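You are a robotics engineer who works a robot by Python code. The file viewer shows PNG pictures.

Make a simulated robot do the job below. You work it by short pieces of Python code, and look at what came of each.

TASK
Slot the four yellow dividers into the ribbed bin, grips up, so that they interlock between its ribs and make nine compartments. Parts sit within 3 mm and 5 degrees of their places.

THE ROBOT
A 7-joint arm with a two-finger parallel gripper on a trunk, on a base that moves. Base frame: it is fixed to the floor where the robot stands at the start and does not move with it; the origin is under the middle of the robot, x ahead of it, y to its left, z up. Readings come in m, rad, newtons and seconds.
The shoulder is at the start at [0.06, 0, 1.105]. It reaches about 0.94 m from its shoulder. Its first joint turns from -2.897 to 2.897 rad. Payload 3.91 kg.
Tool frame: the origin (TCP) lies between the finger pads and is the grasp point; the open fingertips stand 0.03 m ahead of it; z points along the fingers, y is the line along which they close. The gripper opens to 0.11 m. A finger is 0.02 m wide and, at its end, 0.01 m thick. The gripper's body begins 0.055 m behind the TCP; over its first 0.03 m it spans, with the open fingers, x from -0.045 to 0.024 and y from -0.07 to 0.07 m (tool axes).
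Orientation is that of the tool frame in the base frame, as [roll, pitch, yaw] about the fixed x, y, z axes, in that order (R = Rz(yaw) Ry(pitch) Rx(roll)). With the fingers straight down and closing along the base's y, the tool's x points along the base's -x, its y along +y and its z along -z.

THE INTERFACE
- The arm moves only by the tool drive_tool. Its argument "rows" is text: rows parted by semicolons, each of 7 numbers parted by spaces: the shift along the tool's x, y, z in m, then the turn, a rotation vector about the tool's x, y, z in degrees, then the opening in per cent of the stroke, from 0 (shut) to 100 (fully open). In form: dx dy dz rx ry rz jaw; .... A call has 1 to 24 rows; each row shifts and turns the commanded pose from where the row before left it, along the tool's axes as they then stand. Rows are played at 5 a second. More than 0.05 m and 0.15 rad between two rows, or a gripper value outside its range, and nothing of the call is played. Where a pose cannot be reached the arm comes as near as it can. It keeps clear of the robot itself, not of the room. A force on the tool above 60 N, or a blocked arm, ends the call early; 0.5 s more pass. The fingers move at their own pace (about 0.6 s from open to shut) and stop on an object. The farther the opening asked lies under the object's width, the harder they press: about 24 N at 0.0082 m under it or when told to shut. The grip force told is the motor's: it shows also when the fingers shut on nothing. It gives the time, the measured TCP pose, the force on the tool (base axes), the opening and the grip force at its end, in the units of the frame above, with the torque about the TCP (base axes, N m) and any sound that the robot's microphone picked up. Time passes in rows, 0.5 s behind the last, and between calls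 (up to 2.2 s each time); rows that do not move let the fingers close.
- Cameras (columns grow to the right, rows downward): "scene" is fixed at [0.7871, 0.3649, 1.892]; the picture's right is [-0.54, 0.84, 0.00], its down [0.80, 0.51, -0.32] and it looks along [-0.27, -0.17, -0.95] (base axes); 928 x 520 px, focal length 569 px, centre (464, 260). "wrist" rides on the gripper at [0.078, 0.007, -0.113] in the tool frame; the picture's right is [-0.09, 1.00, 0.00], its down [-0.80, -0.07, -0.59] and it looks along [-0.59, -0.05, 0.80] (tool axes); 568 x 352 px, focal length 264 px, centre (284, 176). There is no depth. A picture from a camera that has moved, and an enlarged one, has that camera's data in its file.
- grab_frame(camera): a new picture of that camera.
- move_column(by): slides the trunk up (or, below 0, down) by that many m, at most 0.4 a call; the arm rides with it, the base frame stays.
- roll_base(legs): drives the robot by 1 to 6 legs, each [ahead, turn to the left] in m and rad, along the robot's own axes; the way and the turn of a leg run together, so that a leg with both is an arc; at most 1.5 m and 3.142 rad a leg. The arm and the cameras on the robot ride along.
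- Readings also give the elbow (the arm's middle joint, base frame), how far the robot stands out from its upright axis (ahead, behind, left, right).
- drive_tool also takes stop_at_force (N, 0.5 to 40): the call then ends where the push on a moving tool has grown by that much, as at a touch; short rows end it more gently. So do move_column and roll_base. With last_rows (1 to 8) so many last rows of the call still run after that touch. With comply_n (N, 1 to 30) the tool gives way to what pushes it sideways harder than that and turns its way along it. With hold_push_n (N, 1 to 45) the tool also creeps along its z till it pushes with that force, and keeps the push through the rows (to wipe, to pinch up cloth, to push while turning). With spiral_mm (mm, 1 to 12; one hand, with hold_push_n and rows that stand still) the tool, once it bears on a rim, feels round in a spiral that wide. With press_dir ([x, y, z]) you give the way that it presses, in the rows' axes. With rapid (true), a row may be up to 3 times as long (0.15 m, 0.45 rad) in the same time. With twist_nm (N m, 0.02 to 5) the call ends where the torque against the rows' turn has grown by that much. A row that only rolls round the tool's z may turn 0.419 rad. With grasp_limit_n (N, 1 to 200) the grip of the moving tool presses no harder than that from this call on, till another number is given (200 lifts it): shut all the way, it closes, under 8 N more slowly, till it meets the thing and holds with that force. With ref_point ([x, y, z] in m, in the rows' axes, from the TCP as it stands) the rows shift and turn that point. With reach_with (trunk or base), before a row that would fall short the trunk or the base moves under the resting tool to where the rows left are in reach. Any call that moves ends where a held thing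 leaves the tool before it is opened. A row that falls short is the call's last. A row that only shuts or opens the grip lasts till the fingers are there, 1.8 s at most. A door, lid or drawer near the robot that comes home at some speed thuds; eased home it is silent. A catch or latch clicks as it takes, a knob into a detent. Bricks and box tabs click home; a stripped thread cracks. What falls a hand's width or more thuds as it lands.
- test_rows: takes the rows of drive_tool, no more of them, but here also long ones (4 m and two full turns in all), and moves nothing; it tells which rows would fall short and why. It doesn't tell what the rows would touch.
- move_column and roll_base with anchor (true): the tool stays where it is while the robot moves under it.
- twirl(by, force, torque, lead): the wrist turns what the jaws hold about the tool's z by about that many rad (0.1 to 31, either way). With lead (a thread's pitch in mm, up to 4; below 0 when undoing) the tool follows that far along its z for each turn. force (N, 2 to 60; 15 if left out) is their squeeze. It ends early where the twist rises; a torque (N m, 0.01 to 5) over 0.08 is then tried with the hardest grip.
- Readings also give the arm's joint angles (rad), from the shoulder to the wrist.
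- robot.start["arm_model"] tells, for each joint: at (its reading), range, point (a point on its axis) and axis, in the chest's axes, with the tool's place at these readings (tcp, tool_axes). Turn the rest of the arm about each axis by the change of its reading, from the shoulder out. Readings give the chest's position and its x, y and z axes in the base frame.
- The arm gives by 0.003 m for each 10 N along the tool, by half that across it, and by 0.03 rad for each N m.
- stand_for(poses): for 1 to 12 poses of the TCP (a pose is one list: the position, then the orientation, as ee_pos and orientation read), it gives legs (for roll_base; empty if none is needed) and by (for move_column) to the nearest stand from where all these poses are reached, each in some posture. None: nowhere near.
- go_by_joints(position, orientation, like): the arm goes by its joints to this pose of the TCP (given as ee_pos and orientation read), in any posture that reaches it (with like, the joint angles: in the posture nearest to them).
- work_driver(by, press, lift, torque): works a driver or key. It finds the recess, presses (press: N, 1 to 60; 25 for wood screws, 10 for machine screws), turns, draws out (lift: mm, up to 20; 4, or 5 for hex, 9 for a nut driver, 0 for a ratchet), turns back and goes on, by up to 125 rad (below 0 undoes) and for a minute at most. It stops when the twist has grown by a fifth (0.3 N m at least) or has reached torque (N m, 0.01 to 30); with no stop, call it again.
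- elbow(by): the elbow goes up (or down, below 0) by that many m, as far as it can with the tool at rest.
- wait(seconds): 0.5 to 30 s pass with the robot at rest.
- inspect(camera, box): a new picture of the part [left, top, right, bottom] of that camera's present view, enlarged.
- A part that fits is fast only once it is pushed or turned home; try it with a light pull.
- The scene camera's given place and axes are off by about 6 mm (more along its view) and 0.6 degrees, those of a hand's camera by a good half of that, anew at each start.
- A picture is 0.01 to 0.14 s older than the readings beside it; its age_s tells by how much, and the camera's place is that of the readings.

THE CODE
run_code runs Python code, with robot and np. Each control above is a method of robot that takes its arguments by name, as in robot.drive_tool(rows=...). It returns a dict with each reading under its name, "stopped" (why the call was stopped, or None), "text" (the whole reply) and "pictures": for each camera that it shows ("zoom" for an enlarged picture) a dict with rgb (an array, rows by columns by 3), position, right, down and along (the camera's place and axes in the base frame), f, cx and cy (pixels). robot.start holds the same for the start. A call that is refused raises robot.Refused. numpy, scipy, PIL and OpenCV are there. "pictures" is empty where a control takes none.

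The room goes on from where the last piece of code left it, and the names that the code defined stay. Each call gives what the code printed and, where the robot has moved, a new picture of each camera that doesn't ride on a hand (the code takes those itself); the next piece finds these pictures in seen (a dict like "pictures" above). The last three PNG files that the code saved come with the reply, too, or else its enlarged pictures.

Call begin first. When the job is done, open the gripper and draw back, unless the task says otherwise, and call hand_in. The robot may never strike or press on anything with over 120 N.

Request:
begin()

```text
The code runs in /workdir/runs/start0.
time_s: 0.0
ee_pos: [0.3872, -0.1418, 1.1375]
orientation: [-3.139, 0.0, -3.141]
contact_force: [-0.3, 0.7, 0.1]
ft_torque: [0.0, -0.03, 0.03]
gripper_width: 0.1101
grasp_force: 0.0
joint angles: [0.265, -0.01, -0.143, 2.105, -0.002, 1.047, -0.408]
elbow: [0.0928, -0.0137, 1.4854]
trunk travel left (down, up): [-0.55, 0.06]
robot x, y, heading: [0.0005, -0.0029, 0.005]
stands out: [0.441, 0.25, 0.258, 0.258]
chest position: [0.0004, 0.0005, 1.1054]
chest axes: [[1.0, 0.0, 0.0], [0.0, 1.0, 0.0], [0.0, 0.0, 1.0]]
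at 0 s; pictures: scene
```

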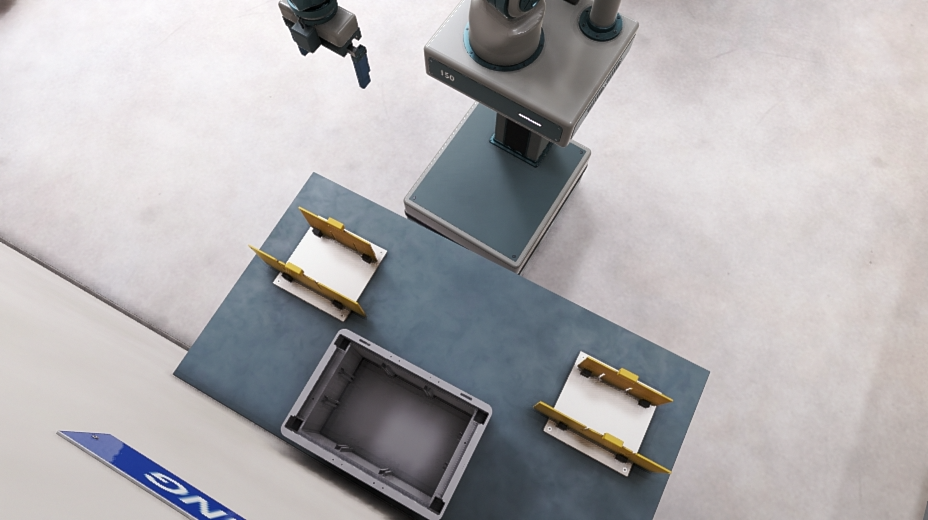

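```python
print(robot.start.keys())
for k,v in robot.start.items():
    if k not in('pictures','text'): print(k,v)
from PIL import Image
def save(p,name):
    Image.fromarray(np.asarray(p['rgb']).astype(np.uint8)).save(name)
for n,b in dict(a=[230,190,410,330],b=[520,335,690,490],c=[270,320,510,520]).items():
    r=robot.inspect(camera='scene',box=b)
    p=r['pictures']['zoom']; print({k:(v if k!='rgb' else v.shape) for k,v in p.items()})
    save(p,n+'.png')
```

```text
dict_keys(['stopped', 'text', 'time_s', 'ee_pos', 'orientation', 'contact_force', 'ft_torque', 'gripper_width', 'grasp_force', 'joint angles', 'elbow', 'trunk travel left (down, up)', 'robot x, y, heading', 'stands out', 'chest position', 'chest axes', 'pictures', 'arm_model'])
stopped None
time_s 0.0
ee_pos [0.3872, -0.1418, 1.1375]
orientation [-3.139, 0.0, -3.141]
contact_force [-0.3, 0.7, 0.1]
ft_torque [0.0, -0.03, 0.03]
gripper_width 0.1101
grasp_force 0.0
joint angles [0.265, -0.01, -0.143, 2.105, -0.002, 1.047, -0.408]
elbow [0.0928, -0.0137, 1.4854]
trunk travel left (down, up) [-0.55, 0.06]
robot x, y, heading [0.0005, -0.0029, 0.005]
stands out [0.441, 0.25, 0.258, 0.258]
chest position [0.0004, 0.0005, 1.1054]
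chest axes [[1.0, 0.0, 0.0], [0.0, 1.0, 0.0], [0.0, 0.0, 1.0]]
arm_model {'at': [0.26599, -0.01012, -0.14242, 2.10434, -0.00157, 1.04737, -0.40771], 'range': [[-2.86234, 2.86234], [-1.46608, 2.05949], [-2.56563, 2.56563], [0.03491, 2.56563], [-2.86234, 2.86234], [-2.00713, 2.00713], [-3.00197, 3.00197]], 'point': [[0.06, 0.0, -0.1599], [0.06, 0.0, 0.0001], [0.0589, 0.0003, 0.1141], [0.091, -0.0141, 0.3804], [0.1973, -0.0601, 0.3572], [0.3866, -0.1418, 0.2382], [0.3866, -0.1418, 0.1682]], 'axis': [[0.0, 0.0, -1.0], [0.2629, 0.9648, 0.0], [-0.0097, 0.0026, 0.9999], [0.3972, 0.9177, 0.0015], [0.7951, -0.3434, -0.4999], [0.3965, 0.918, 0.0001], [0.0, 0.0001, -1.0]], 'slides': [False, False, False, False, False, False, False], 'tcp': [0.3866, -0.1418, 0.0332], 'tool_axes': [[-1.0, 0.0, 0.0], [0.0, 1.0, 0.0001], [0.0, 0.0001, -1.0]]}
{'position': array([0.7871, 0.3649, 1.892 ]), 'right': array([-0.5405,  0.8413,  0.    ]), 'down': array([ 0.7964,  0.5116, -0.3226]), 'along': array([-0.2715, -0.1744, -0.9465]), 'f': 2114.7, 'cx': 998.9, 'cy': 260.0, 'age_s': 0.095, 'rgb': (520, 928, 3)}
{'position': array([0.7871, 0.3649, 1.892 ]), 'right': array([-0.5405,  0.8413,  0.    ]), 'down': array([ 0.7964,  0.5116, -0.3226]), 'along': array([-0.2715, -0.1744, -0.9465]), 'f': 1910.1, 'cx': -9.0, 'cy': -251.6, 'age_s': 0.095, 'rgb': (520, 928, 3)}
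{'position': array([0.7871, 0.3649, 1.892 ]), 'right': array([-0.5405,  0.8413,  0.    ]), 'down': array([ 0.7964,  0.5116, -0.3226]), 'along': array([-0.2715, -0.1744, -0.9465]), 'f': 1480.3, 'cx': 656.4, 'cy': -156.0, 'age_s': 0.095, 'rgb': (520, 928, 3)}
at 0 s; pictures: a.png, b.png, c.png
```

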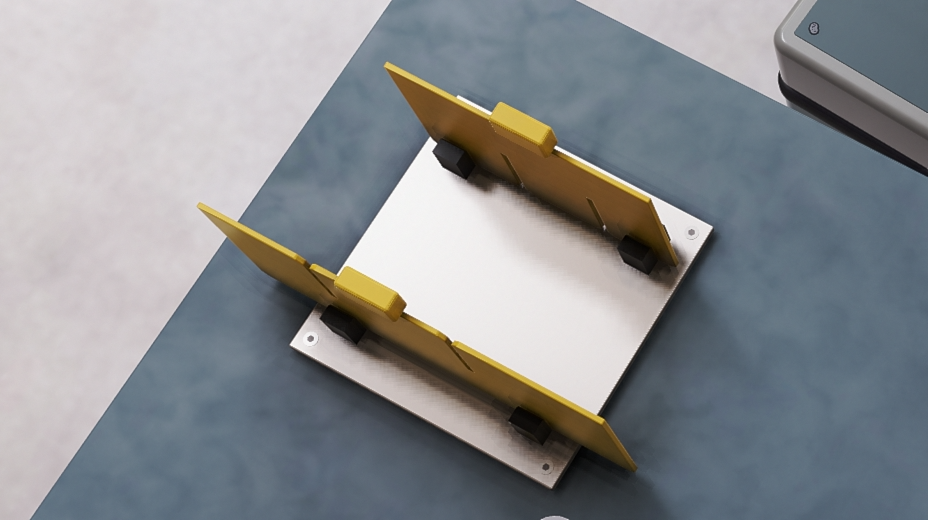

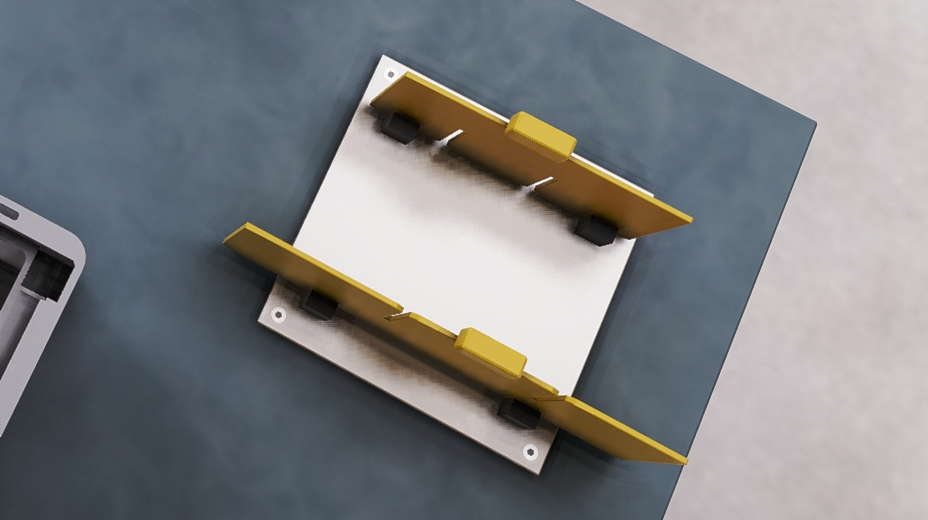

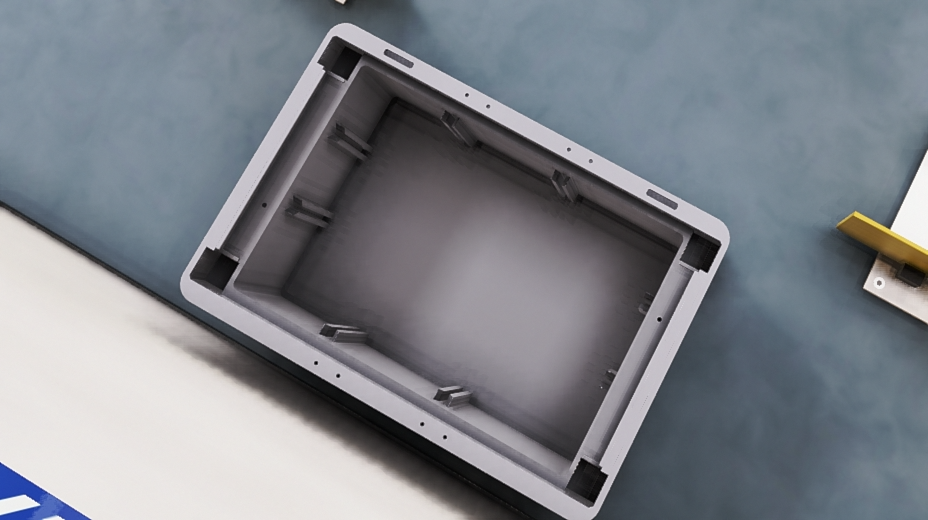

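```python
from scipy.spatial.transform import Rotation as Rot
import cv2, pickle
np.set_printoptions(precision=4,suppress=True,linewidth=150)
def ray(p,u,v):
    d=np.array(p['along'])+np.array(p['right'])*(u-p['cx'])/p['f']+np.array(p['down'])*(v-p['cy'])/p['f']
    return np.array(p['position']),d/np.linalg.norm(d)
def onz(p,u,v,z):
    o,d=ray(p,u,v); return o+d*(z-o[2])/d[2]
def proj(p,X):
    X=np.asarray(X,float)-p['position']
    M=np.array([p['right'],p['down'],p['along']]).T
    q=X@np.linalg.inv(M).T
    return np.stack([p['cx']+p['f']*q[...,0]/q[...,2],p['cy']+p['f']*q[...,1]/q[...,2]],-1)
def tri(obs):
    A=np.zeros((3,3));b=np.zeros(3)
    for p,u,v in obs:
        o,d=ray(p,u,v);P=np.eye(3)-np.outer(d,d);A+=P;b+=P@o
    X=np.linalg.solve(A,b)
    return X,[np.round(proj(p,X)-[u,v],1) for p,u,v in obs]
S0=robot.start['pictures']['scene']
for z in (0.7,0.8,0.9):
    print(z,[onz(S0,u,v,z)[:2] for u,v in [(314,173),(710,371),(174,374),(385,420),(335,225),(293,268),(627,374),(612,439)]])
r=robot.grab_frame(camera='wrist'); p=r['pictures']['wrist']; save(p,'w.png'); print({k:(v if k!='rgb' else v.shape) for k,v in p.items()}); print(r['text'])
```

```text
0.7 [array([ 0.4539, -0.2652]), array([0.374, 0.706]), array([ 0.9796, -0.2252]), array([0.8185, 0.1955]), array([ 0.5324, -0.1451]), array([ 0.6643, -0.1614]), array([0.4726, 0.564 ]), array([0.6033, 0.5983])]
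0.8 [array([ 0.4819, -0.2123]), array([0.4087, 0.6774]), array([ 0.9635, -0.1757]), array([0.8159, 0.2097]), array([ 0.5538, -0.1023]), array([ 0.6746, -0.1173]), array([0.499 , 0.5473]), array([0.6187, 0.5787])]
0.9 [array([ 0.5098, -0.1595]), array([0.4434, 0.6488]), array([ 0.9473, -0.1262]), array([0.8132, 0.224 ]), array([ 0.5752, -0.0595]), array([ 0.6849, -0.0731]), array([0.5254, 0.5306]), array([0.6341, 0.5591])]
{'position': array([ 0.3093, -0.1336,  1.2519]), 'right': array([ 0.0877,  0.9961, -0.0009]), 'down': array([ 0.8014, -0.07  ,  0.5939]), 'along': array([ 0.5916, -0.0528, -0.8045]), 'f': 264.4, 'cx': 284.0, 'cy': 176.0, 'age_s': 0.098, 'rgb': (352, 568, 3)}
taken
at 0 s; pictures: w.png
```

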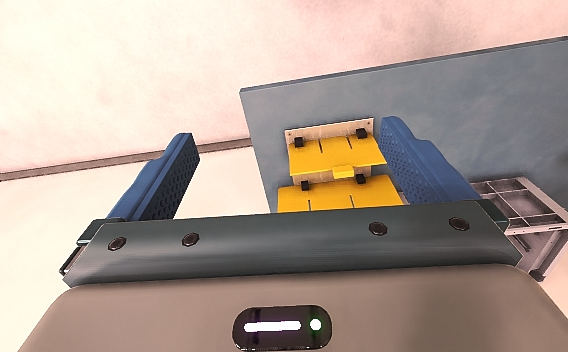

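```python
W0=p
r=robot.inspect(camera='wrist',box=[230,80,420,215]); Z0=r['pictures']['zoom']; save(Z0,'w.png')
print(tri([(S0,314,173),(W0,240,89)]))
print(tri([(S0,335,225),(W0,343,170)]))
print({k:(v if k!='rgb' else v.shape) for k,v in Z0.items()})
```

```text
(array([ 0.4675, -0.234 ,  0.7529]), [array([1.5, 0.3]), array([-1.3,  1.1])])
(array([ 0.5721, -0.0605,  0.892 ]), [array([1.5, 0.1]), array([-1.3,  1. ])])
{'position': array([ 0.3093, -0.1336,  1.2519]), 'right': array([ 0.0877,  0.9961, -0.0009]), 'down': array([ 0.8014, -0.07  ,  0.5939]), 'along': array([ 0.5916, -0.0528, -0.8045]), 'f': 689.3, 'cx': 177.1, 'cy': 250.3, 'age_s': 0.098, 'rgb': (352, 568, 3)}
at 0 s; pictures: w.png
```

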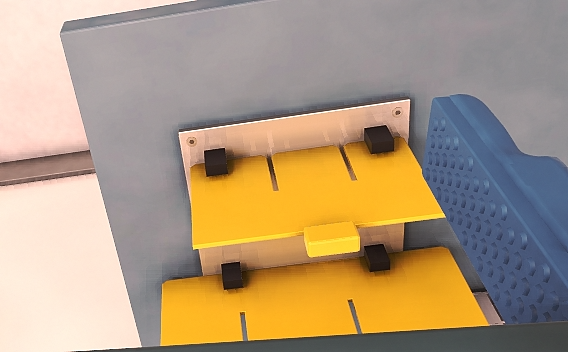

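```python
def brief(r):
    print('t',r['time_s'],'stop',r['stopped'],'pos',r['ee_pos'],'ori',r['orientation'],'F',r['contact_force'],'T',r['ft_torque'],'w',r['gripper_width'],'g',r['grasp_force'])
r=robot.roll_base(legs=[[0,1.5708],[0.17,0],[0,-1.49]]); print(r['text'])
```

```text
time_s: 8.8
ee_pos: [0.3937, 0.0335, 1.1367]
orientation: [3.14, 0.0, -3.124]
contact_force: [0.1, -0.4, 0.2]
ft_torque: [-0.02, 0.02, 0.01]
gripper_width: 0.1101
grasp_force: 0.1
joint angles: [0.265, -0.01, -0.143, 2.105, -0.002, 1.047, -0.408]
elbow: [0.0937, 0.1537, 1.4859]
trunk travel left (down, up): [-0.55, 0.06]
robot x, y, heading: [0.0065, 0.1674, 0.018]
stands out: [0.441, 0.253, 0.258, 0.258]
chest position: [0.0046, 0.17, 1.1047]
chest axes: [[0.9998, 0.0174, 0.0], [-0.0174, 0.9998, -0.0001], [0.0, 0.0001, 1.0]]
at 9 s; pictures: scene
```

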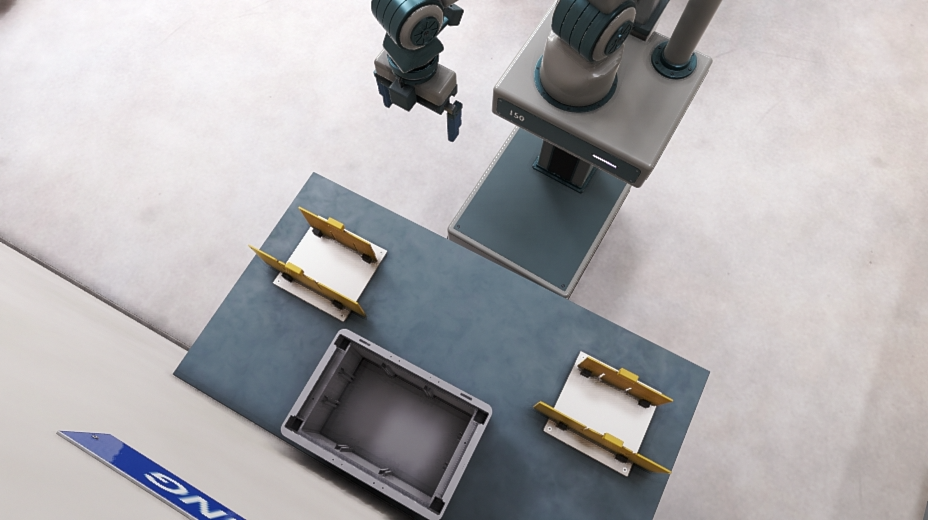

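```python
S=seen['scene']
for z in (0.2,0.3,0.4): print(z,onz(S,447,233,z),onz(S,566,293,z))
for z in (0.85,0.9,0.95): print(z,onz(S,495,88,z),onz(S,642,172,z))
r=robot.roll_base(legs=[[0,0.065],[0.125,0]],stop_at_force=15); print(r['text'])
```

```text
0.2 [ 0.2545 -0.0417  0.2   ] [0.2223 0.3754 0.2   ]
0.3 [ 0.286  -0.0177  0.3   ] [0.2557 0.3748 0.3   ]
0.4 [0.3174 0.0063 0.4   ] [0.2891 0.3742 0.4   ]
0.85 [0.1225 0.0174 0.85  ] [0.1321 0.376  0.85  ]
0.9 [0.1544 0.0341 0.9   ] [0.1636 0.3755 0.9   ]
0.95 [0.1863 0.0507 0.95  ] [0.195  0.3749 0.95  ]
time_s: 12.6
ee_pos: [0.5266, 0.07, 1.1379]
orientation: [-3.141, 0.0, -3.058]
contact_force: [0.3, 0.0, 0.4]
ft_torque: [0.02, -0.01, 0.01]
gripper_width: 0.1101
grasp_force: 0.0
joint angles: [0.265, -0.01, -0.143, 2.105, -0.002, 1.047, -0.408]
elbow: [0.2227, 0.1734, 1.4844]
trunk travel left (down, up): [-0.55, 0.06]
robot x, y, heading: [0.1327, 0.1767, 0.083]
stands out: [0.441, 0.25, 0.258, 0.258]
chest position: [0.1315, 0.1781, 1.1048]
chest axes: [[0.9965, 0.083, -0.0003], [-0.083, 0.9965, 0.0], [0.0003, 0.0001, 1.0]]
at 13 s; pictures: scene
```

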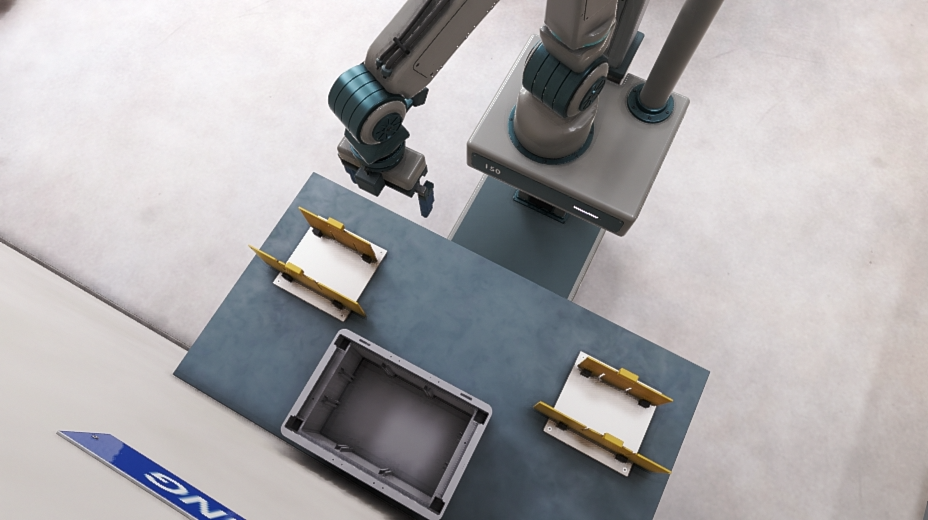

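```python
import time
LAST={'r':r}
def pose(r=None):
    r=r or LAST['r']
    return np.array(r['ee_pos'],float),Rot.from_euler('xyz',r['orientation']).as_matrix()
def Rdown(psi_deg,tilt=0):
    # tilt: about tool y (deg)
    return Rot.from_euler('z',psi_deg,degrees=True).as_matrix()@np.diag([-1.,1,-1])@Rot.from_euler('y',tilt,degrees=True).as_matrix()
JAW={'v':100}
def mkrows(p0,R0,p1,R1,jaw,step=0.04,rstep=0.12,nmin=1):
    rv=Rot.from_matrix(R0.T@R1).as_rotvec()
    n=int(max(nmin,np.ceil(np.linalg.norm(p1-p0)/step),np.ceil(np.linalg.norm(rv)/rstep)))
    rows=[];R=R0.copy();dR=Rot.from_rotvec(rv/n).as_matrix()
    for i in range(n):
        d=R.T@(p1-p0)/n
        rows.append(list(d)+list(np.degrees(rv/n))+[jaw]);R=R@dR
    return rows
def fmt(rows): return '; '.join(' '.join('%.5f'%x for x in row) for row in rows)
def drive(rows,**kw):
    for i in range(0,len(rows),24):
        r=robot.drive_tool(rows=fmt(rows[i:i+24]),**kw); LAST['r']=r
        if r['stopped']: print('STOPPED',r['stopped']); break
    return r
def goto(p1,R1=None,jaw=None,step=0.04,rstep=0.12,nmin=1,quiet=False,**kw):
    p0,R0=pose()
    if R1 is None: R1=R0
    if jaw is None: jaw=JAW['v']
    JAW['v']=jaw
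    r=drive(mkrows(p0,R0,np.array(p1,float),R1,jaw,step,rstep,nmin),**kw)
    p,R=pose()
    if not quiet: print('at',p,'err mm',np.round((p-p1)*1000,1),'rot err deg',np.round(np.degrees(Rot.from_matrix(R@R1.T).as_rotvec()),2),'F',r['contact_force'],'w',r['gripper_width'],'trunk',r['trunk travel left (down, up)'])
    return r
def test(p1,R1):
    p0,R0=pose()
    d=R0.T@(np.array(p1)-p0); rv=np.degrees(Rot.from_matrix(R0.T@R1).as_rotvec())
    return robot.test_rows(rows=fmt([list(d)+list(rv)+[JAW['v']]]))['text']
def mosaic(cam='wrist',box=None,k=4):
    W,H=(568,352) if cam=='wrist' else (928,520)
    tw,th=W//k,H//k
    if box is None: box=[0,0,W,264 if cam=='wrist' else H]
    nx=int(np.ceil((box[2]-box[0])/tw));ny=int(np.ceil((box[3]-box[1])/th))
    l0=min(box[0],W-nx*tw);t0=min(box[1],H-ny*th)
    img=np.zeros((ny*H,nx*W,3),np.uint8);out=None
    for j in range(ny):
        for i in range(nx):
            q=robot.inspect(camera=cam,box=[l0+i*tw,t0+j*th,l0+(i+1)*tw,t0+(j+1)*th])['pictures']['zoom']
            img[j*H:(j+1)*H,i*W:(i+1)*W]=q['rgb']
            if out is None: out=dict(q)
    out['rgb']=img; out['tcp'],out['R']=pose()
    return out
print(test([0.75,0.22,1.08],Rdown(4.7)))
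r=goto([0.75,0.22,1.08],Rdown(4.7)); print(r['text'])
p=robot.grab_frame(camera='wrist')['pictures']['wrist']; save(p,'w.png')
```

```text
every row is in reach
at [0.7493 0.2204 1.0775] err mm [-0.7  0.4 -2.5] rot err deg [-0.16  0.1   0.09] F [0.3, -0.3, 0.2] w 0.1101 trunk [-0.55, 0.06]
time_s: 14.5
ee_pos: [0.7493, 0.2204, 1.0775]
orientation: [-3.139, -0.002, -3.058]
contact_force: [0.3, -0.3, 0.2]
ft_torque: [-0.01, 0.0, 0.0]
gripper_width: 0.1101
grasp_force: 0.3
joint angles: [0.012, 0.557, -0.007, 1.487, 0.003, 1.101, -0.019]
elbow: [0.4216, 0.2037, 1.4044]
joints allow a turn about the tool's z of: [3.665, -3.665]
trunk travel left (down, up): [-0.55, 0.06]
robot x, y, heading: [0.1325, 0.1767, 0.083]
stands out: [0.666, 0.25, 0.258, 0.258]
chest position: [0.1293, 0.1789, 1.1047]
chest axes: [[0.9965, 0.0831, 0.0004], [-0.0831, 0.9965, 0.0], [-0.0004, -0.0001, 1.0]]
at 14 s; pictures: scene, w.png
```

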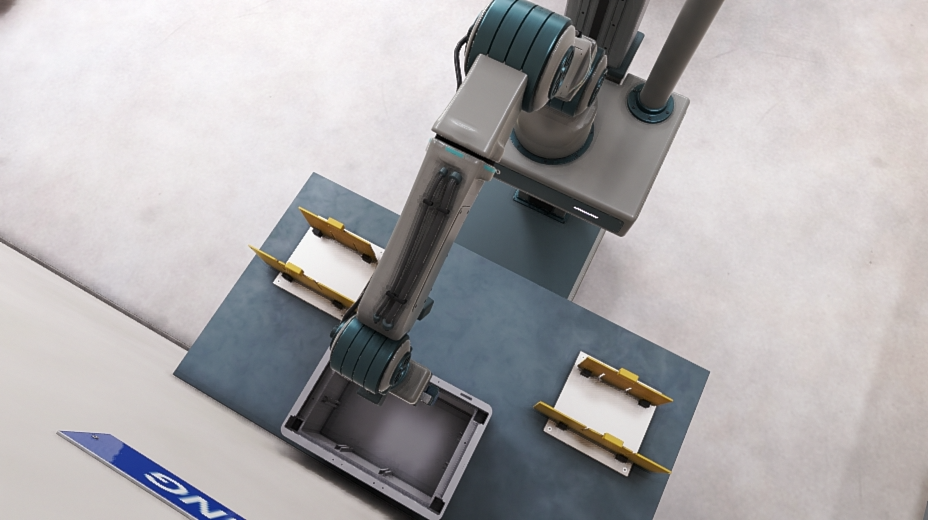

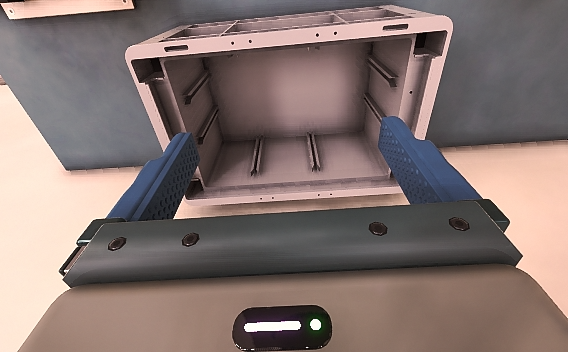

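```python
V={}
LAST['r']=robot.wait(seconds=0.5); brief(LAST['r'])
t=time.time()
V['b1']=mosaic(); print(time.time()-t, V['b1']['rgb'].shape,{k:v for k,v in V['b1'].items() if k!='rgb'})
save(V['b1'],'m.png')
```

```text
t 15.0 stop None pos [0.7492, 0.22, 1.0773] ori [-3.141, 0.0, -3.058] F [-0.3, -0.3, 0.6] T [0.01, 0.0, -0.02] w 0.1101 g 0.1
5.359980583190918 (1056, 2272, 3) {'position': array([0.6718, 0.2215, 1.1907]), 'right': array([0.0058, 1.    , 0.0005]), 'down': array([ 0.8042, -0.005 ,  0.5943]), 'along': array([ 0.5943, -0.003 , -0.8042]), 'f': 1057.5, 'cx': 1136.0, 'cy': 704.0, 'age_s': 0.094, 'tcp': array([0.7492, 0.22  , 1.0773]), 'R': array([[-0.9965, -0.0835,  0.    ],
       [-0.0835,  0.9965, -0.0006],
       [ 0.    , -0.0006, -1.    ]])}
at 15 s; pictures: scene
```

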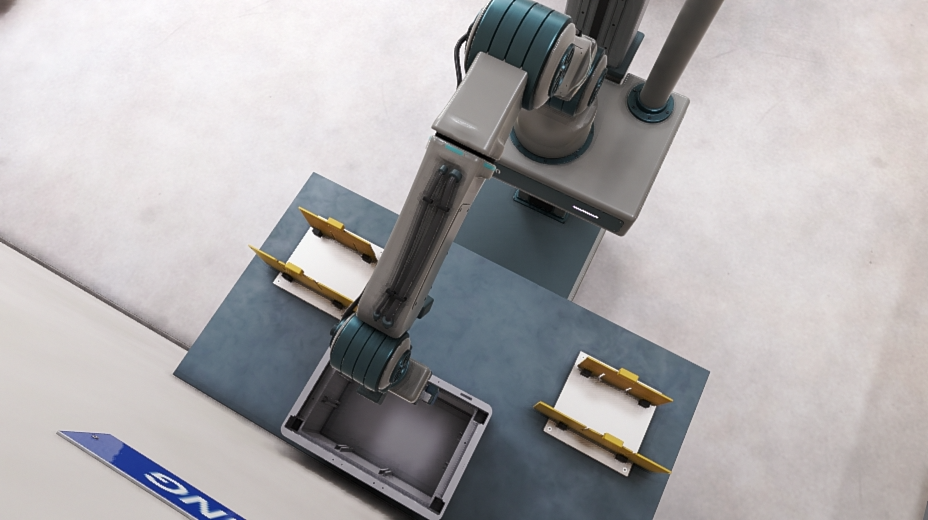

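View /workdir/runs/start0/m.png

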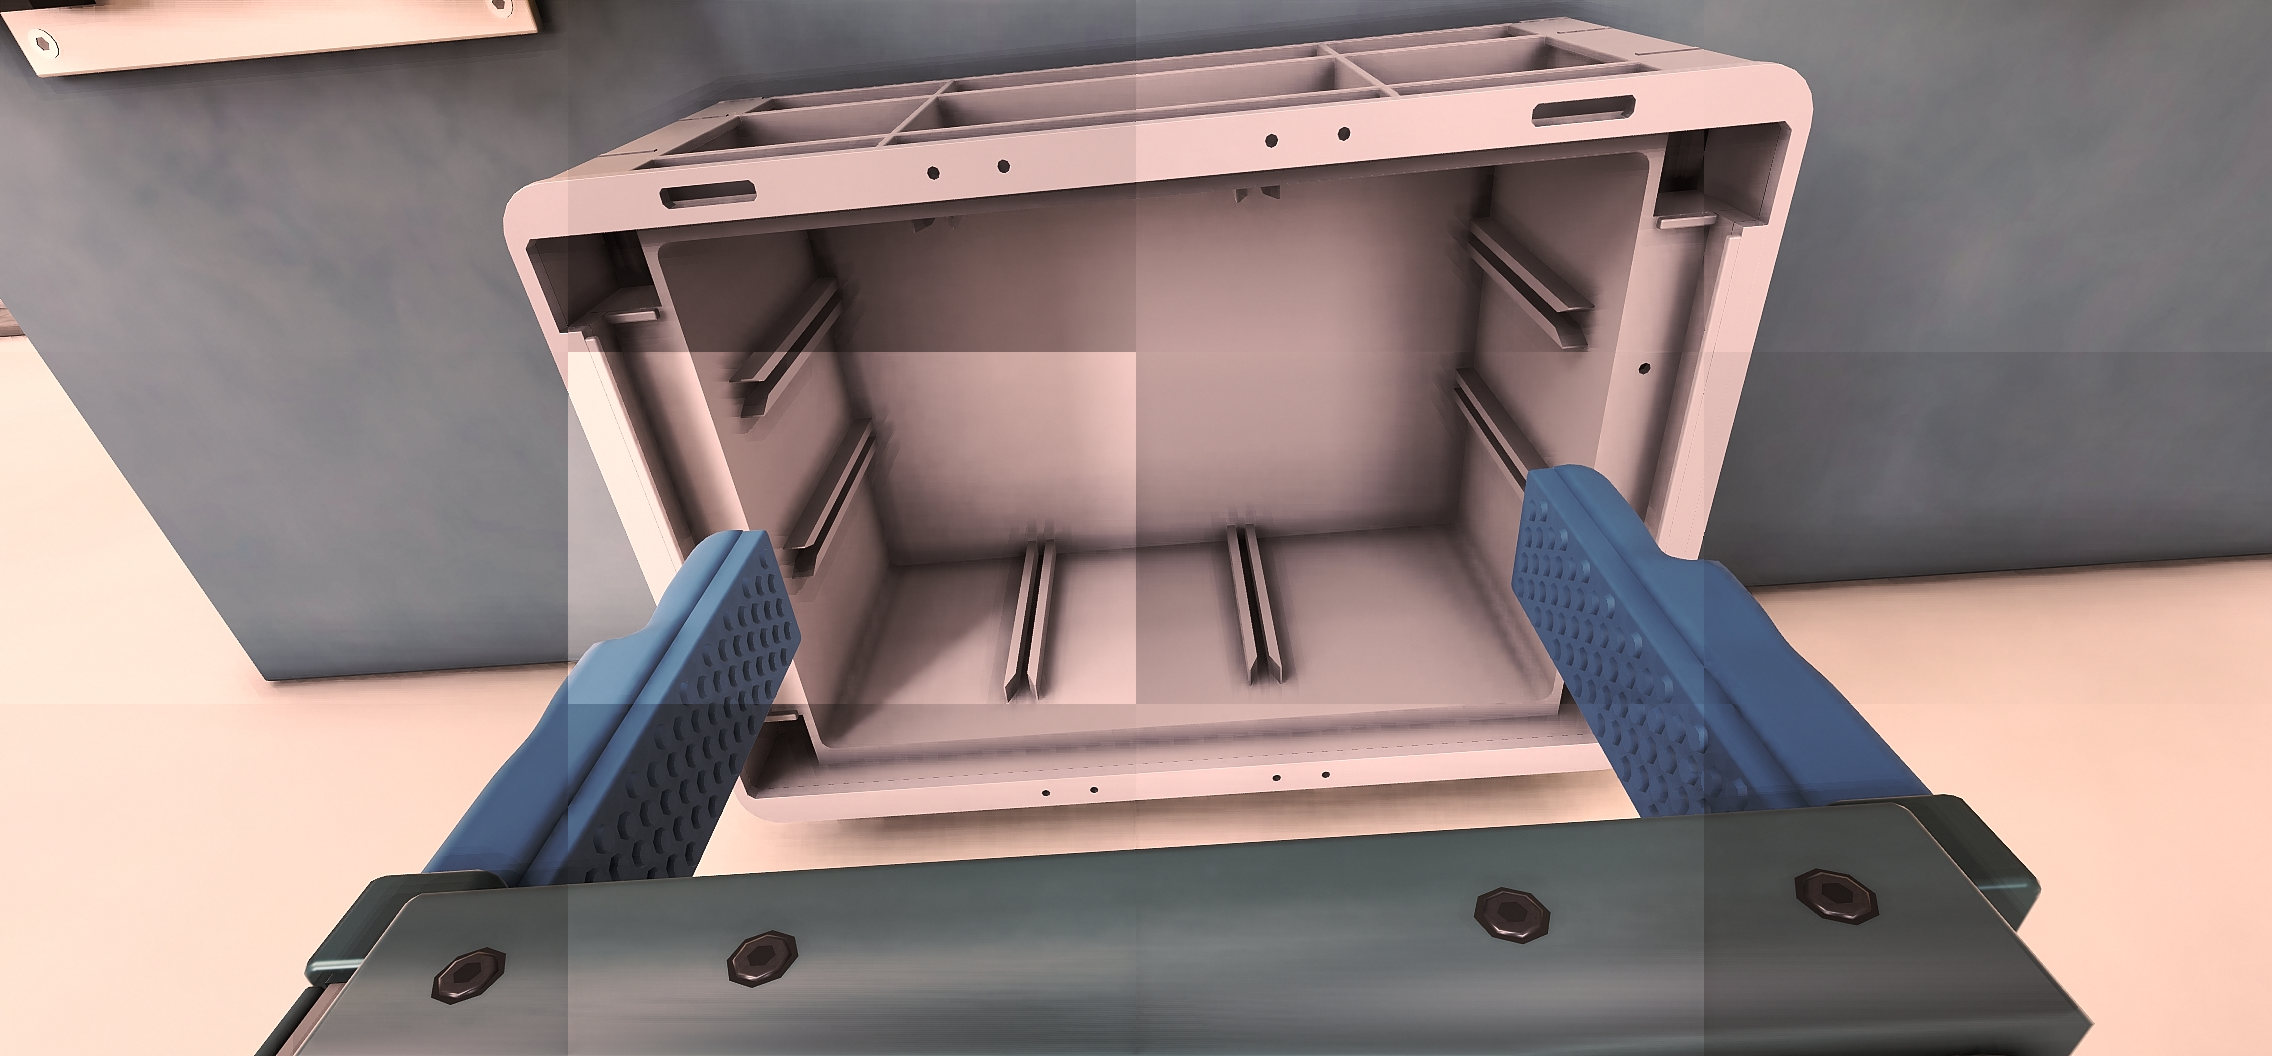

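```python
def view(name,p,R,**kw):
    goto(p,R); LAST['r']=robot.wait(seconds=0.8); brief(LAST['r'])
    V[name]=mosaic(**kw); V[name]['joints']=LAST['r']['joint angles']; save(V[name],name+'.png')
view('b2',[0.76,0.16,1.05],Rdown(50))
view('b3',[0.81,0.11,1.06],Rdown(94.7))
view('b4',[0.81,0.22,1.0],Rdown(94.7))
view('b5',[0.77,0.22,1.0],Rdown(4.7))
view('b6',[0.75,0.28,1.05],Rdown(-40))
view('b7',[0.79,0.33,1.06],Rdown(-85.3))
view('b8',[0.80,0.22,1.0],Rdown(-85.3))
ims=[cv2.resize(V['b%d'%i]['rgb'],None,fx=0.3,fy=0.3,interpolation=cv2.INTER_AREA) for i in range(1,9)]
Image.fromarray(np.vstack([np.hstack(ims[i:i+2]) for i in range(0,8,2)])).save('o.png')
```

```text
at [0.7624 0.1593 1.0526] err mm [ 2.4 -0.7  2.6] rot err deg [-0.04  0.22 -0.06] F [0.4, 0.2, -0.1] w 0.1101 trunk [-0.55, 0.06]
t 17.6 stop None pos [0.7624, 0.1592, 1.0526] ori [3.137, -0.001, -2.271] F [-0.7, -0.8, -0.3] T [0.02, 0.02, 0.03] w 0.1101 g 0.0
at [0.8082 0.1102 1.0602] err mm [-1.8  0.2  0.2] rot err deg [-0.17 -0.05  0.1 ] F [0.1, -0.5, 0.0] w 0.1101 trunk [-0.55, 0.06]
t 20.2 stop None pos [0.8083, 0.1103, 1.0603] ori [-3.141, -0.003, -1.489] F [0.2, 0.5, -0.2] T [-0.03, 0.01, 0.01] w 0.1101 g 0.1
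at [0.811  0.2211 1.001 ] err mm [1.  1.1 1. ] rot err deg [-0.23 -0.05 -0.07] F [-0.4, 0.1, 0.3] w 0.1101 trunk [-0.55, 0.06]
t 22.2 stop None pos [0.8116, 0.2214, 1.0008] ori [3.141, 0.0, -1.49] F [0.3, -0.9, -0.2] T [0.0, -0.02, 0.01] w 0.1101 g 0.1
at [0.7689 0.2203 0.9982] err mm [-1.1  0.3 -1.8] rot err deg [-0.07 -0.24  0.2 ] F [-0.7, 0.1, 0.3] w 0.1101 trunk [-0.55, 0.06]
t 26.1 stop None pos [0.7694, 0.2202, 0.998] ori [-3.138, 0.001, -3.055] F [0.1, -0.2, 0.1] T [-0.01, 0.01, 0.0] w 0.1101 g 0.0
at [0.7506 0.2777 1.0511] err mm [ 0.6 -2.3  1.1] rot err deg [ 0.12 -0.18 -0.14] F [-1.0, -1.2, 0.3] w 0.1101 trunk [-0.55, 0.06]
t 28.7 stop None pos [0.7494, 0.2795, 1.0501] ori [3.138, 0.0, 2.443] F [0.1, -0.3, -0.3] T [0.03, 0.02, 0.01] w 0.1101 g 0.0
at [0.7885 0.3285 1.0602] err mm [-1.5 -1.5  0.2] rot err deg [-0.14  0.25 -0.1 ] F [-0.5, 0.1, -0.2] w 0.1101 trunk [-0.55, 0.06]
t 31.2 stop None pos [0.7883, 0.3284, 1.0605] ori [-3.14, -0.001, 1.654] F [-0.4, 0.2, 0.0] T [-0.03, -0.01, 0.01] w 0.1101 g 0.0
at [0.8029 0.2204 1.0002] err mm [2.9 0.4 0.2] rot err deg [0.05 0.1  0.07] F [-0.8, 0.5, 0.2] w 0.1101 trunk [-0.55, 0.06]
t 33.3 stop None pos [0.8029, 0.2204, 1.0004] ori [-3.14, -0.001, 1.654] F [-0.8, -0.3, -0.4] T [0.02, 0.01, 0.0] w 0.1101 g 0.0
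at 33 s; pictures: scene, o.png
```

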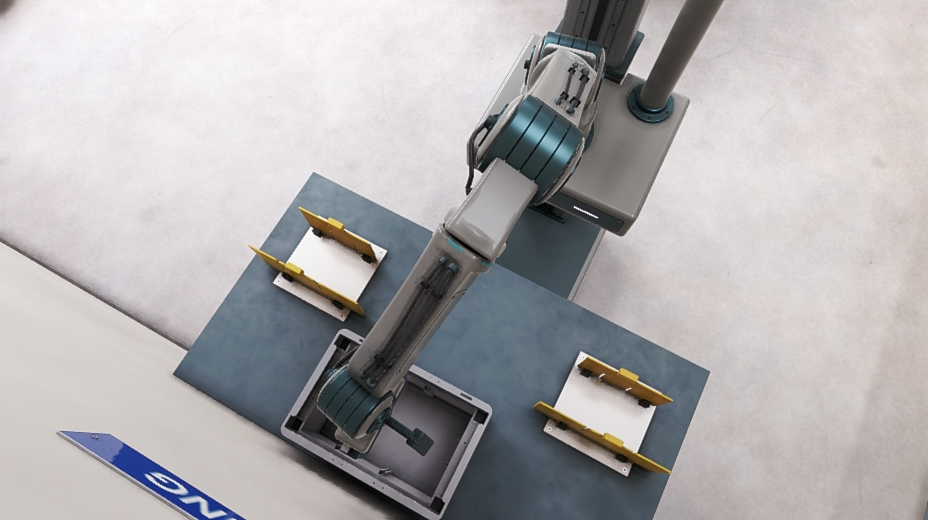

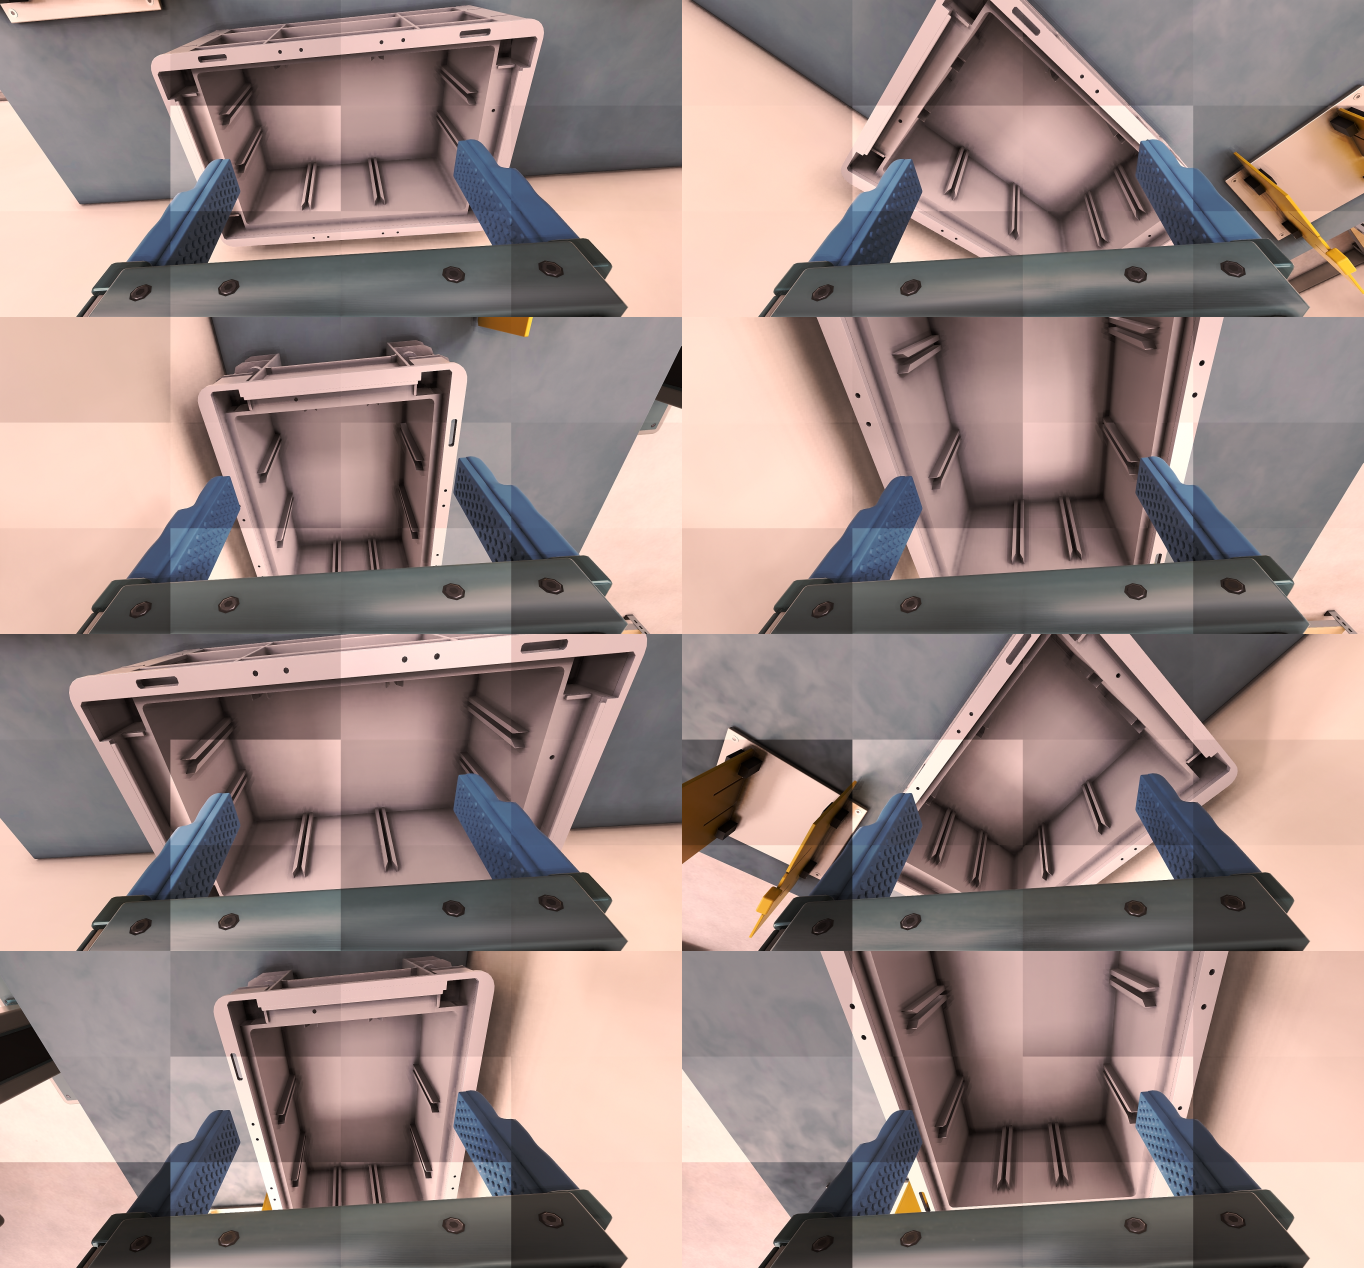

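```python
pickle.dump(V,open('V.pkl','wb'))
from scipy import ndimage as ndi
from scipy.optimize import least_squares
def blobs(p):
    g=p['rgb'].astype(np.float32).mean(2)
    bg=cv2.medianBlur(g.astype(np.uint8),41).astype(np.float32)
    m=(g<0.55*bg)&(bg>110)
    lab,n=ndi.label(m);out=[]
    for i,s in enumerate(ndi.find_objects(lab)):
        a=(lab[s]==i+1);A=a.sum();h,w=a.shape
        if 12<A<600 and max(h,w)/min(h,w)<2.2 and A/(h*w)>0.55:
            yy,xx=np.nonzero(a);out.append((xx.mean()+s[1].start+0.5,yy.mean()+s[0].start+0.5,A))
    return np.array(out)
B={k:blobs(V[k]) for k in V}
h1=[(933,173),(1003,166),(1271,141),(1343,134),(1046,793),(1094,790),(1276,778),(1326,775)]
print(tri([(V['b1'],1003,166),(V['b5'],286/0.3,(670-634)/0.3)]))
zr=tri([(V['b1'],1003,166),(V['b5'],286/0.3,(670-634)/0.3)])[0][2]
H0=np.array([onz(V['b1'],u,v,zr) for u,v in h1]);print(H0)
OBS=[]
for k in V:
    uv=proj(V[k],H0)
    for j in range(8):
        d=np.linalg.norm(B[k][:,:2]-uv[j],axis=1);i=d.argmin()
        if d[i]<45: print(k,j,np.round(uv[j]),np.round(B[k][i],1),np.round(B[k][i,:2]-uv[j],1));OBS.append((k,j,B[k][i,0],B[k][i,1]))
```

```text
(array([0.7164, 0.191 , 0.9241]), [array([-0.5,  0.8]), array([ 0.7, -1.2])])
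[[0.7176 0.175  0.9241]
 [0.7162 0.1911 0.9241]
 [0.7115 0.2518 0.9241]
 [0.7102 0.2678 0.9241]
 [0.9056 0.1902 0.9241]
 [0.9044 0.2063 0.9241]
 [0.8995 0.2666 0.9241]
 [0.8983 0.283  0.9241]]
b1 0 [933. 173.] [933.4 173.1 125. ] [0.4 0.1]
b1 1 [1003.  166.] [1003.7  166.4  125. ] [0.7 0.4]
b1 2 [1271.  141.] [1271.6  140.7  130. ] [ 0.6 -0.3]
b1 3 [1343.  134.] [1344.1  133.8  129. ] [ 1.1 -0.2]
b1 4 [1046.  793.] [1046.1  793.2   35. ] [0.1 0.2]
b1 5 [1094.  790.] [1094.2  789.9   37. ] [ 0.2 -0.1]
b1 6 [1276.  778.] [1276.6  778.    37. ] [ 0.6 -0. ]
b1 7 [1326.  775.] [1325.7  774.9   37. ] [-0.3 -0.1]
b2 0 [1328.  263.] [1333.3  255.2  130. ] [ 5.3 -8. ]
b2 1 [1379.  312.] [1383.9  304.9  121. ] [ 5.4 -7.4]
b2 4 [867. 773.] [867.8 769.4  47. ] [ 1.1 -3.5]
b2 5 [912. 799.] [913.9 795.9  46. ] [ 1.6 -3.4]
b3 0 [1480.  580.] [1485.1  578.8   68. ] [ 5.2 -0.8]
b3 1 [1474.  630.] [1478.8  629.5   61. ] [ 4.7 -0.9]
b3 2 [1454.  795.] [1458.4  793.2   41. ] [ 4.5 -1.9]
b3 3 [1449.  833.] [1421.4  806.5   91. ] [-28.  -26.2]
b3 5 [809. 678.] [812.9 677.4  58. ] [ 4. -1.]
b3 6 [860. 832.] [863.7 831.4  38. ] [ 3.7 -0.8]
b3 7 [872. 869.] [863.7 831.4  38. ] [ -7.9 -37.1]
b4 0 [1715.  166.] [1733.   153.6  261. ] [ 17.8 -12.5]
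b4 1 [1693.  270.] [1709.2  260.1  222. ] [15.8 -9.7]
b4 4 [594. 273.] [586.  261.9 216. ] [ -8.4 -10.6]
b4 5 [629. 365.] [622.2 357.3 189. ] [-6.6 -7.9]
b5 0 [853. 127.] [851.5 131.4 273. ] [-1.5  4. ]
b5 1 [955. 118.] [954.2 121.9 276. ] [-0.5  4.2]
b5 2 [1347.   83.] [1348.8   84.9  292. ] [1.7 2.3]
b5 3 [1453.   73.] [1456.4   74.9  295. ] [3.1 2.3]
b6 1 [786. 509.] [786.2 515.   80. ] [0.3 5.6]
b6 2 [923. 319.] [922.3 325.  117. ] [-0.7  5.7]
b6 3 [965. 261.] [964.3 266.6 131. ] [-0.4  5.3]
b6 6 [1465.  747.] [1467.1  750.6   50. ] [2.2 3.3]
b6 7 [1511.  713.] [1512.2  716.9   53. ] [1.4 3.8]
b7 0 [910. 823.] [915.7 828.7  35. ] [6.2 5.3]
b7 1 [898. 786.] [904.9 791.2  41. ] [6.5 5.5]
b7 2 [851. 621.] [858.  628.1  61. ] [6.6 6.9]
b7 3 [837. 571.] [843.5 577.6  66. ] [6.8 6.9]
b7 4 [1503.  786.] [1509.6  791.5   40. ] [6.9 5.8]
b7 5 [1509.  746.] [1516.2  751.7   43. ] [6.8 6. ]
b7 6 [1537.  572.] [1537.8  610.9   39. ] [ 0.5 39. ]
b8 2 [599. 272.] [606.1 288.1 201. ] [ 7.  16.5]
b8 3 [561. 168.] [567.6 184.6 240. ] [ 7.1 17.1]
b8 5 [1656.  511.] [1660.2  524.   132. ] [ 4.3 13.3]
b8 6 [1733.  170.] [1739.5  186.1  245. ] [ 6.2 16.1]
b8 7 [1761.   51.] [1766.7   70.5  292. ] [ 5.6 19.4]
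at 33 s; pictures: none, as the robot has not moved
```

```python
OBS=[o for o in OBS if (o[0],o[1]) not in [('b3',3),('b3',7),('b7',6)]]
def camM(p):
    M=np.array([p['right'],p['down'],p['along']]).T
    U,_,Vt=np.linalg.svd(M);return U@Vt
# nominal mount
for k in V:
    print(k,V[k]['R'].T@(V[k]['position']-V[k]['tcp']),Rot.from_matrix(V[k]['R'].T@camM(V[k])).as_rotvec())
MN=Rot.from_matrix([V[k]['R'].T@camM(V[k]) for k in V]).mean().as_matrix()
TN=np.mean([V[k]['R'].T@(V[k]['position']-V[k]['tcp']) for k in V],0)
def corr(p,c,dv=np.zeros(6)):
    M=camM(p);Rt=M@MN.T;tcp=p['position']-Rt@TN
    Rt=Rot.from_rotvec(dv[3:]).as_matrix()@Rt;tcp=tcp+dv[:3]
    M2=Rt@Rot.from_rotvec(c[3:6]).as_matrix()@MN
    q=dict(p);q.update(position=tcp+Rt@(TN+c[:3]),right=M2[:,0],down=M2[:,1],along=M2[:,2],f=p['f']*(1+c[6]),tcp=tcp,R=Rt)
    return q
def BA(OBS,X0,sp=0.0003,sr=0.0008,sf=1e-4,spx=0.5):
    keys=sorted(set(o[0] for o in OBS));n=len(X0)
    def res(x):
        c=x[:7];X=x[7:7+3*n].reshape(-1,3);D=x[7+3*n:].reshape(-1,6)
        P={k:corr(V[k],c,D[i]) for i,k in enumerate(keys)}
        r=[(proj(P[k],X[j])-[u,v])/spx for k,j,u,v in OBS]
        return np.concatenate([np.ravel(r),(D[:,:3]/sp).ravel(),(D[:,3:]/sr).ravel(),c[:3]/0.003,c[3:6]/0.006,[c[6]/sf]])
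    x0=np.concatenate([np.zeros(7),X0.ravel(),np.zeros(6*len(keys))])
    s=least_squares(res,x0,x_scale=1e-3)
    cov=np.linalg.inv(s.jac.T@s.jac);sd=np.sqrt(np.diag(cov))
    x=s.x
    print('rms px',np.sqrt(np.mean(s.fun[:2*len(OBS)]**2))*spx,'cost',s.cost)
    print('c',x[:7]*1000,'sd',sd[:7]*1000)
    return x[:7],x[7:7+3*n].reshape(-1,3),dict(zip(keys,x[7+3*n:].reshape(-1,6))),sd[7:7+3*n].reshape(-1,3)
C,HX,DV,sd=BA(OBS,H0);print(HX,sd[0]*1000)
for k in DV: print(k,DV[k]*1000)
_=BA(OBS,H0,sf=0.02);print(_[1])
```

```text
b1 [ 0.077   0.0079 -0.1134] [-0.4823 -0.5256  1.5986]
b2 [ 0.0794  0.008  -0.1129] [-0.4795 -0.5268  1.596 ]
b3 [ 0.0778  0.0063 -0.1126] [-0.4807 -0.5289  1.5975]
b4 [ 0.0787  0.0071 -0.1142] [-0.4774 -0.5292  1.5963]
b5 [ 0.0779  0.006  -0.1133] [-0.4846 -0.5265  1.5962]
b6 [ 0.0782  0.0074 -0.1141] [-0.4829 -0.5272  1.5947]
b7 [ 0.08    0.01   -0.1143] [-0.4853 -0.5276  1.5967]
b8 [ 0.0788  0.0068 -0.1122] [-0.4841 -0.5266  1.5967]
rms px 0.18558703386019512 cost 32.92808201851319
c [ 0.2826 -0.6188 -0.1204  0.7757 -5.7597  5.0139 -0.0011] sd [0.441  0.4219 2.9941 1.1703 1.1728 2.5741 0.1   ]
[[0.718  0.1742 0.9279]
 [0.7168 0.1902 0.9279]
 [0.7123 0.2503 0.9276]
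 [0.7111 0.2663 0.9275]
 [0.9049 0.1884 0.9279]
 [0.9036 0.2044 0.928 ]
 [0.899  0.2644 0.928 ]
 [0.8979 0.2804 0.9278]] [0.2705 0.2936 3.0454]
b1 [-0.1459 -0.2761  0.2643 -0.3748 -0.0041  0.7638]
b2 [ 0.6639  0.3462  0.1663  0.3181 -0.396  -0.6876]
b3 [-0.3929 -0.6219  0.4413 -0.4158  0.2802  0.2925]
b4 [-0.3604  0.4919 -0.8462  0.4167  0.1979  0.3632]
b5 [-0.1823 -0.4177 -0.016  -0.2053  0.0841 -0.0573]
b6 [ 0.4006 -0.1999 -0.2117 -0.0863 -0.3855 -0.8238]
b7 [-0.1013 -0.2122 -0.322   0.1809  0.1946 -0.2068]
b8 [ 0.1184  0.8897  0.5241  0.4794 -0.1432  0.267 ]
rms px 0.1854920386889015 cost 32.86671649336471
c [ 0.2266 -0.6242 -0.1207  0.7739 -5.6187  5.038  -1.1644] sd [0.4694 0.4222 2.9941 1.1702 1.2407 2.5747 3.3206]
[[0.718  0.1742 0.9279]
 [0.7167 0.1902 0.9279]
 [0.7122 0.2503 0.9276]
 [0.711  0.2663 0.9275]
 [0.905  0.1883 0.9279]
 [0.9037 0.2044 0.928 ]
 [0.8991 0.2645 0.928 ]
 [0.898  0.2805 0.9278]]
at 33 s; pictures: none, as the robot has not moved
```

```python
C1,HX1,DV1,sd=BA(OBS,H0,sp=0.001,sr=0.002,spx=0.25);print(HX1)
for k in DV1:
    q=corr(V[k],np.zeros(7))
    print(k,'BA dev',DV1[k]*1000,' reading-pic',(V[k]['tcp']-q['tcp'])*1000,Rot.from_matrix(V[k]['R']@q['R'].T).as_rotvec()*1000)
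for i in range(3):
    r=robot.inspect(camera='wrist',box=[0,0,142,88]);print(r.keys(),r['pictures']['zoom']['position'],r['pictures']['zoom']['along'])
for i in range(4):
    r=robot.wait(seconds=1);brief(r);print(r['joint angles'],r['chest position'])
    r=robot.inspect(camera='wrist',box=[0,0,142,88]);q=corr(r['pictures']['zoom'],np.zeros(7));print(q['tcp'],Rot.from_matrix(q['R']).as_euler('xyz'))
```

```text
rms px 0.035231755590752326 cost 5.266031100067028
c [-0.2423 -1.1393 -0.0261 -0.0899 -3.8168  2.488  -0.0017] sd [1.0166 0.795  2.9993 1.3074 1.3683 4.8601 0.0999]
[[0.7182 0.1741 0.9277]
 [0.717  0.1901 0.9277]
 [0.7123 0.2501 0.9276]
 [0.711  0.2661 0.9276]
 [0.9048 0.1887 0.9278]
 [0.9035 0.2047 0.9278]
 [0.8989 0.2647 0.9278]
 [0.8977 0.2807 0.9277]]
b1 BA dev [-0.123  -0.3272  0.4528  0.0925 -0.037   0.8354]  reading-pic [-1.3033 -0.6525  0.064 ] [-1.5929 -1.1694  1.3196]
b2 BA dev [ 0.8253  0.3949  0.2304  0.2049 -0.1686 -0.4226]  reading-pic [1.0492 0.5693 0.624 ] [ 2.3823 -0.1053 -0.469 ]
b3 BA dev [-0.2284 -0.6941  0.7959 -0.3088 -0.088   0.3814]  reading-pic [-1.372  -0.8047  0.7963] [-0.0925  1.4535  1.4424]
b4 BA dev [-0.5339  0.5115 -1.1882  0.1235  0.1705  0.7052]  reading-pic [-0.8362  0.3577 -0.701 ] [1.5872 4.1118 0.7489]
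b5 BA dev [-0.283  -0.3217 -0.0482  0.0966  0.0821 -0.559 ]  reading-pic [-0.7966  1.1274 -0.009 ] [-1.9456  1.0071 -0.8741]
b6 BA dev [ 0.3865 -0.2307 -0.2849 -0.1294 -0.7391 -1.4156]  reading-pic [-0.3254  0.1031 -0.7436] [ 0.4165  0.3802 -1.8538]
b7 BA dev [-0.2611 -0.4555 -0.4569  0.1034  0.6776 -0.1264]  reading-pic [-2.6488 -1.5285 -1.1226] [ 2.1022  1.9301 -0.0927]
b8 BA dev [ 0.2177  1.1228  0.4991  0.1508 -0.0585  0.3601]  reading-pic [ 0.4616 -0.1826  1.0846] [ 0.7414  1.7338 -0.2419]
dict_keys(['stopped', 'text', '4.00 times; it has an f, cx and cy of its own', 'pictures']) [0.8033 0.2994 1.1127] [-0.0031 -0.5951 -0.8036]
dict_keys(['stopped', 'text', '4.00 times; it has an f, cx and cy of its own', 'pictures']) [0.8033 0.2994 1.1127] [-0.0031 -0.5951 -0.8036]
dict_keys(['stopped', 'text', '4.00 times; it has an f, cx and cy of its own', 'pictures']) [0.8033 0.2994 1.1127] [-0.0031 -0.5951 -0.8036]
t 34.3 stop None pos [0.8029, 0.2203, 1.0004] ori [-3.14, -0.001, 1.654] F [-0.6, -0.5, 0.1] T [-0.01, -0.01, 0.0] w 0.1101 g 0.0
[-0.201, 0.805, -0.377, 1.328, 0.307, 1.066, 1.351] [0.1317, 0.1795, 1.1059]
[0.8024 0.2205 0.9992] [-3.1416 -0.0001  1.654 ]
t 35.3 stop None pos [0.8029, 0.2203, 1.0004] ori [-3.14, -0.001, 1.654] F [-0.6, 0.4, -0.2] T [0.01, 0.01, -0.01] w 0.1101 g 0.1
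[-0.201, 0.805, -0.377, 1.328, 0.307, 1.066, 1.351] [0.1317, 0.1795, 1.1059]
[0.8024 0.2205 0.9993] [ 3.1416 -0.0001  1.654 ]
t 36.3 stop None pos [0.8029, 0.2203, 1.0004] ori [-3.14, -0.001, 1.654] F [-0.7, -0.2, -0.5] T [-0.03, -0.04, 0.02] w 0.1101 g 0.0
[-0.201, 0.805, -0.377, 1.328, 0.307, 1.066, 1.351] [0.1317, 0.1795, 1.1059]
[0.8024 0.2205 0.9993] [ 3.1415 -0.0001  1.6541]
t 37.3 stop None pos [0.8029, 0.2203, 1.0004] ori [-3.14, -0.001, 1.654] F [-0.4, 0.3, -0.1] T [0.0, -0.02, -0.03] w 0.1101 g 0.1
[-0.201, 0.805, -0.377, 1.328, 0.307, 1.066, 1.351] [0.1317, 0.1795, 1.1059]
[0.8024 0.2205 0.9992] [ 3.1416 -0.0001  1.6541]
at 37 s; pictures: scene, 134_zoom.png, 136_zoom.png, 138_zoom.png
```

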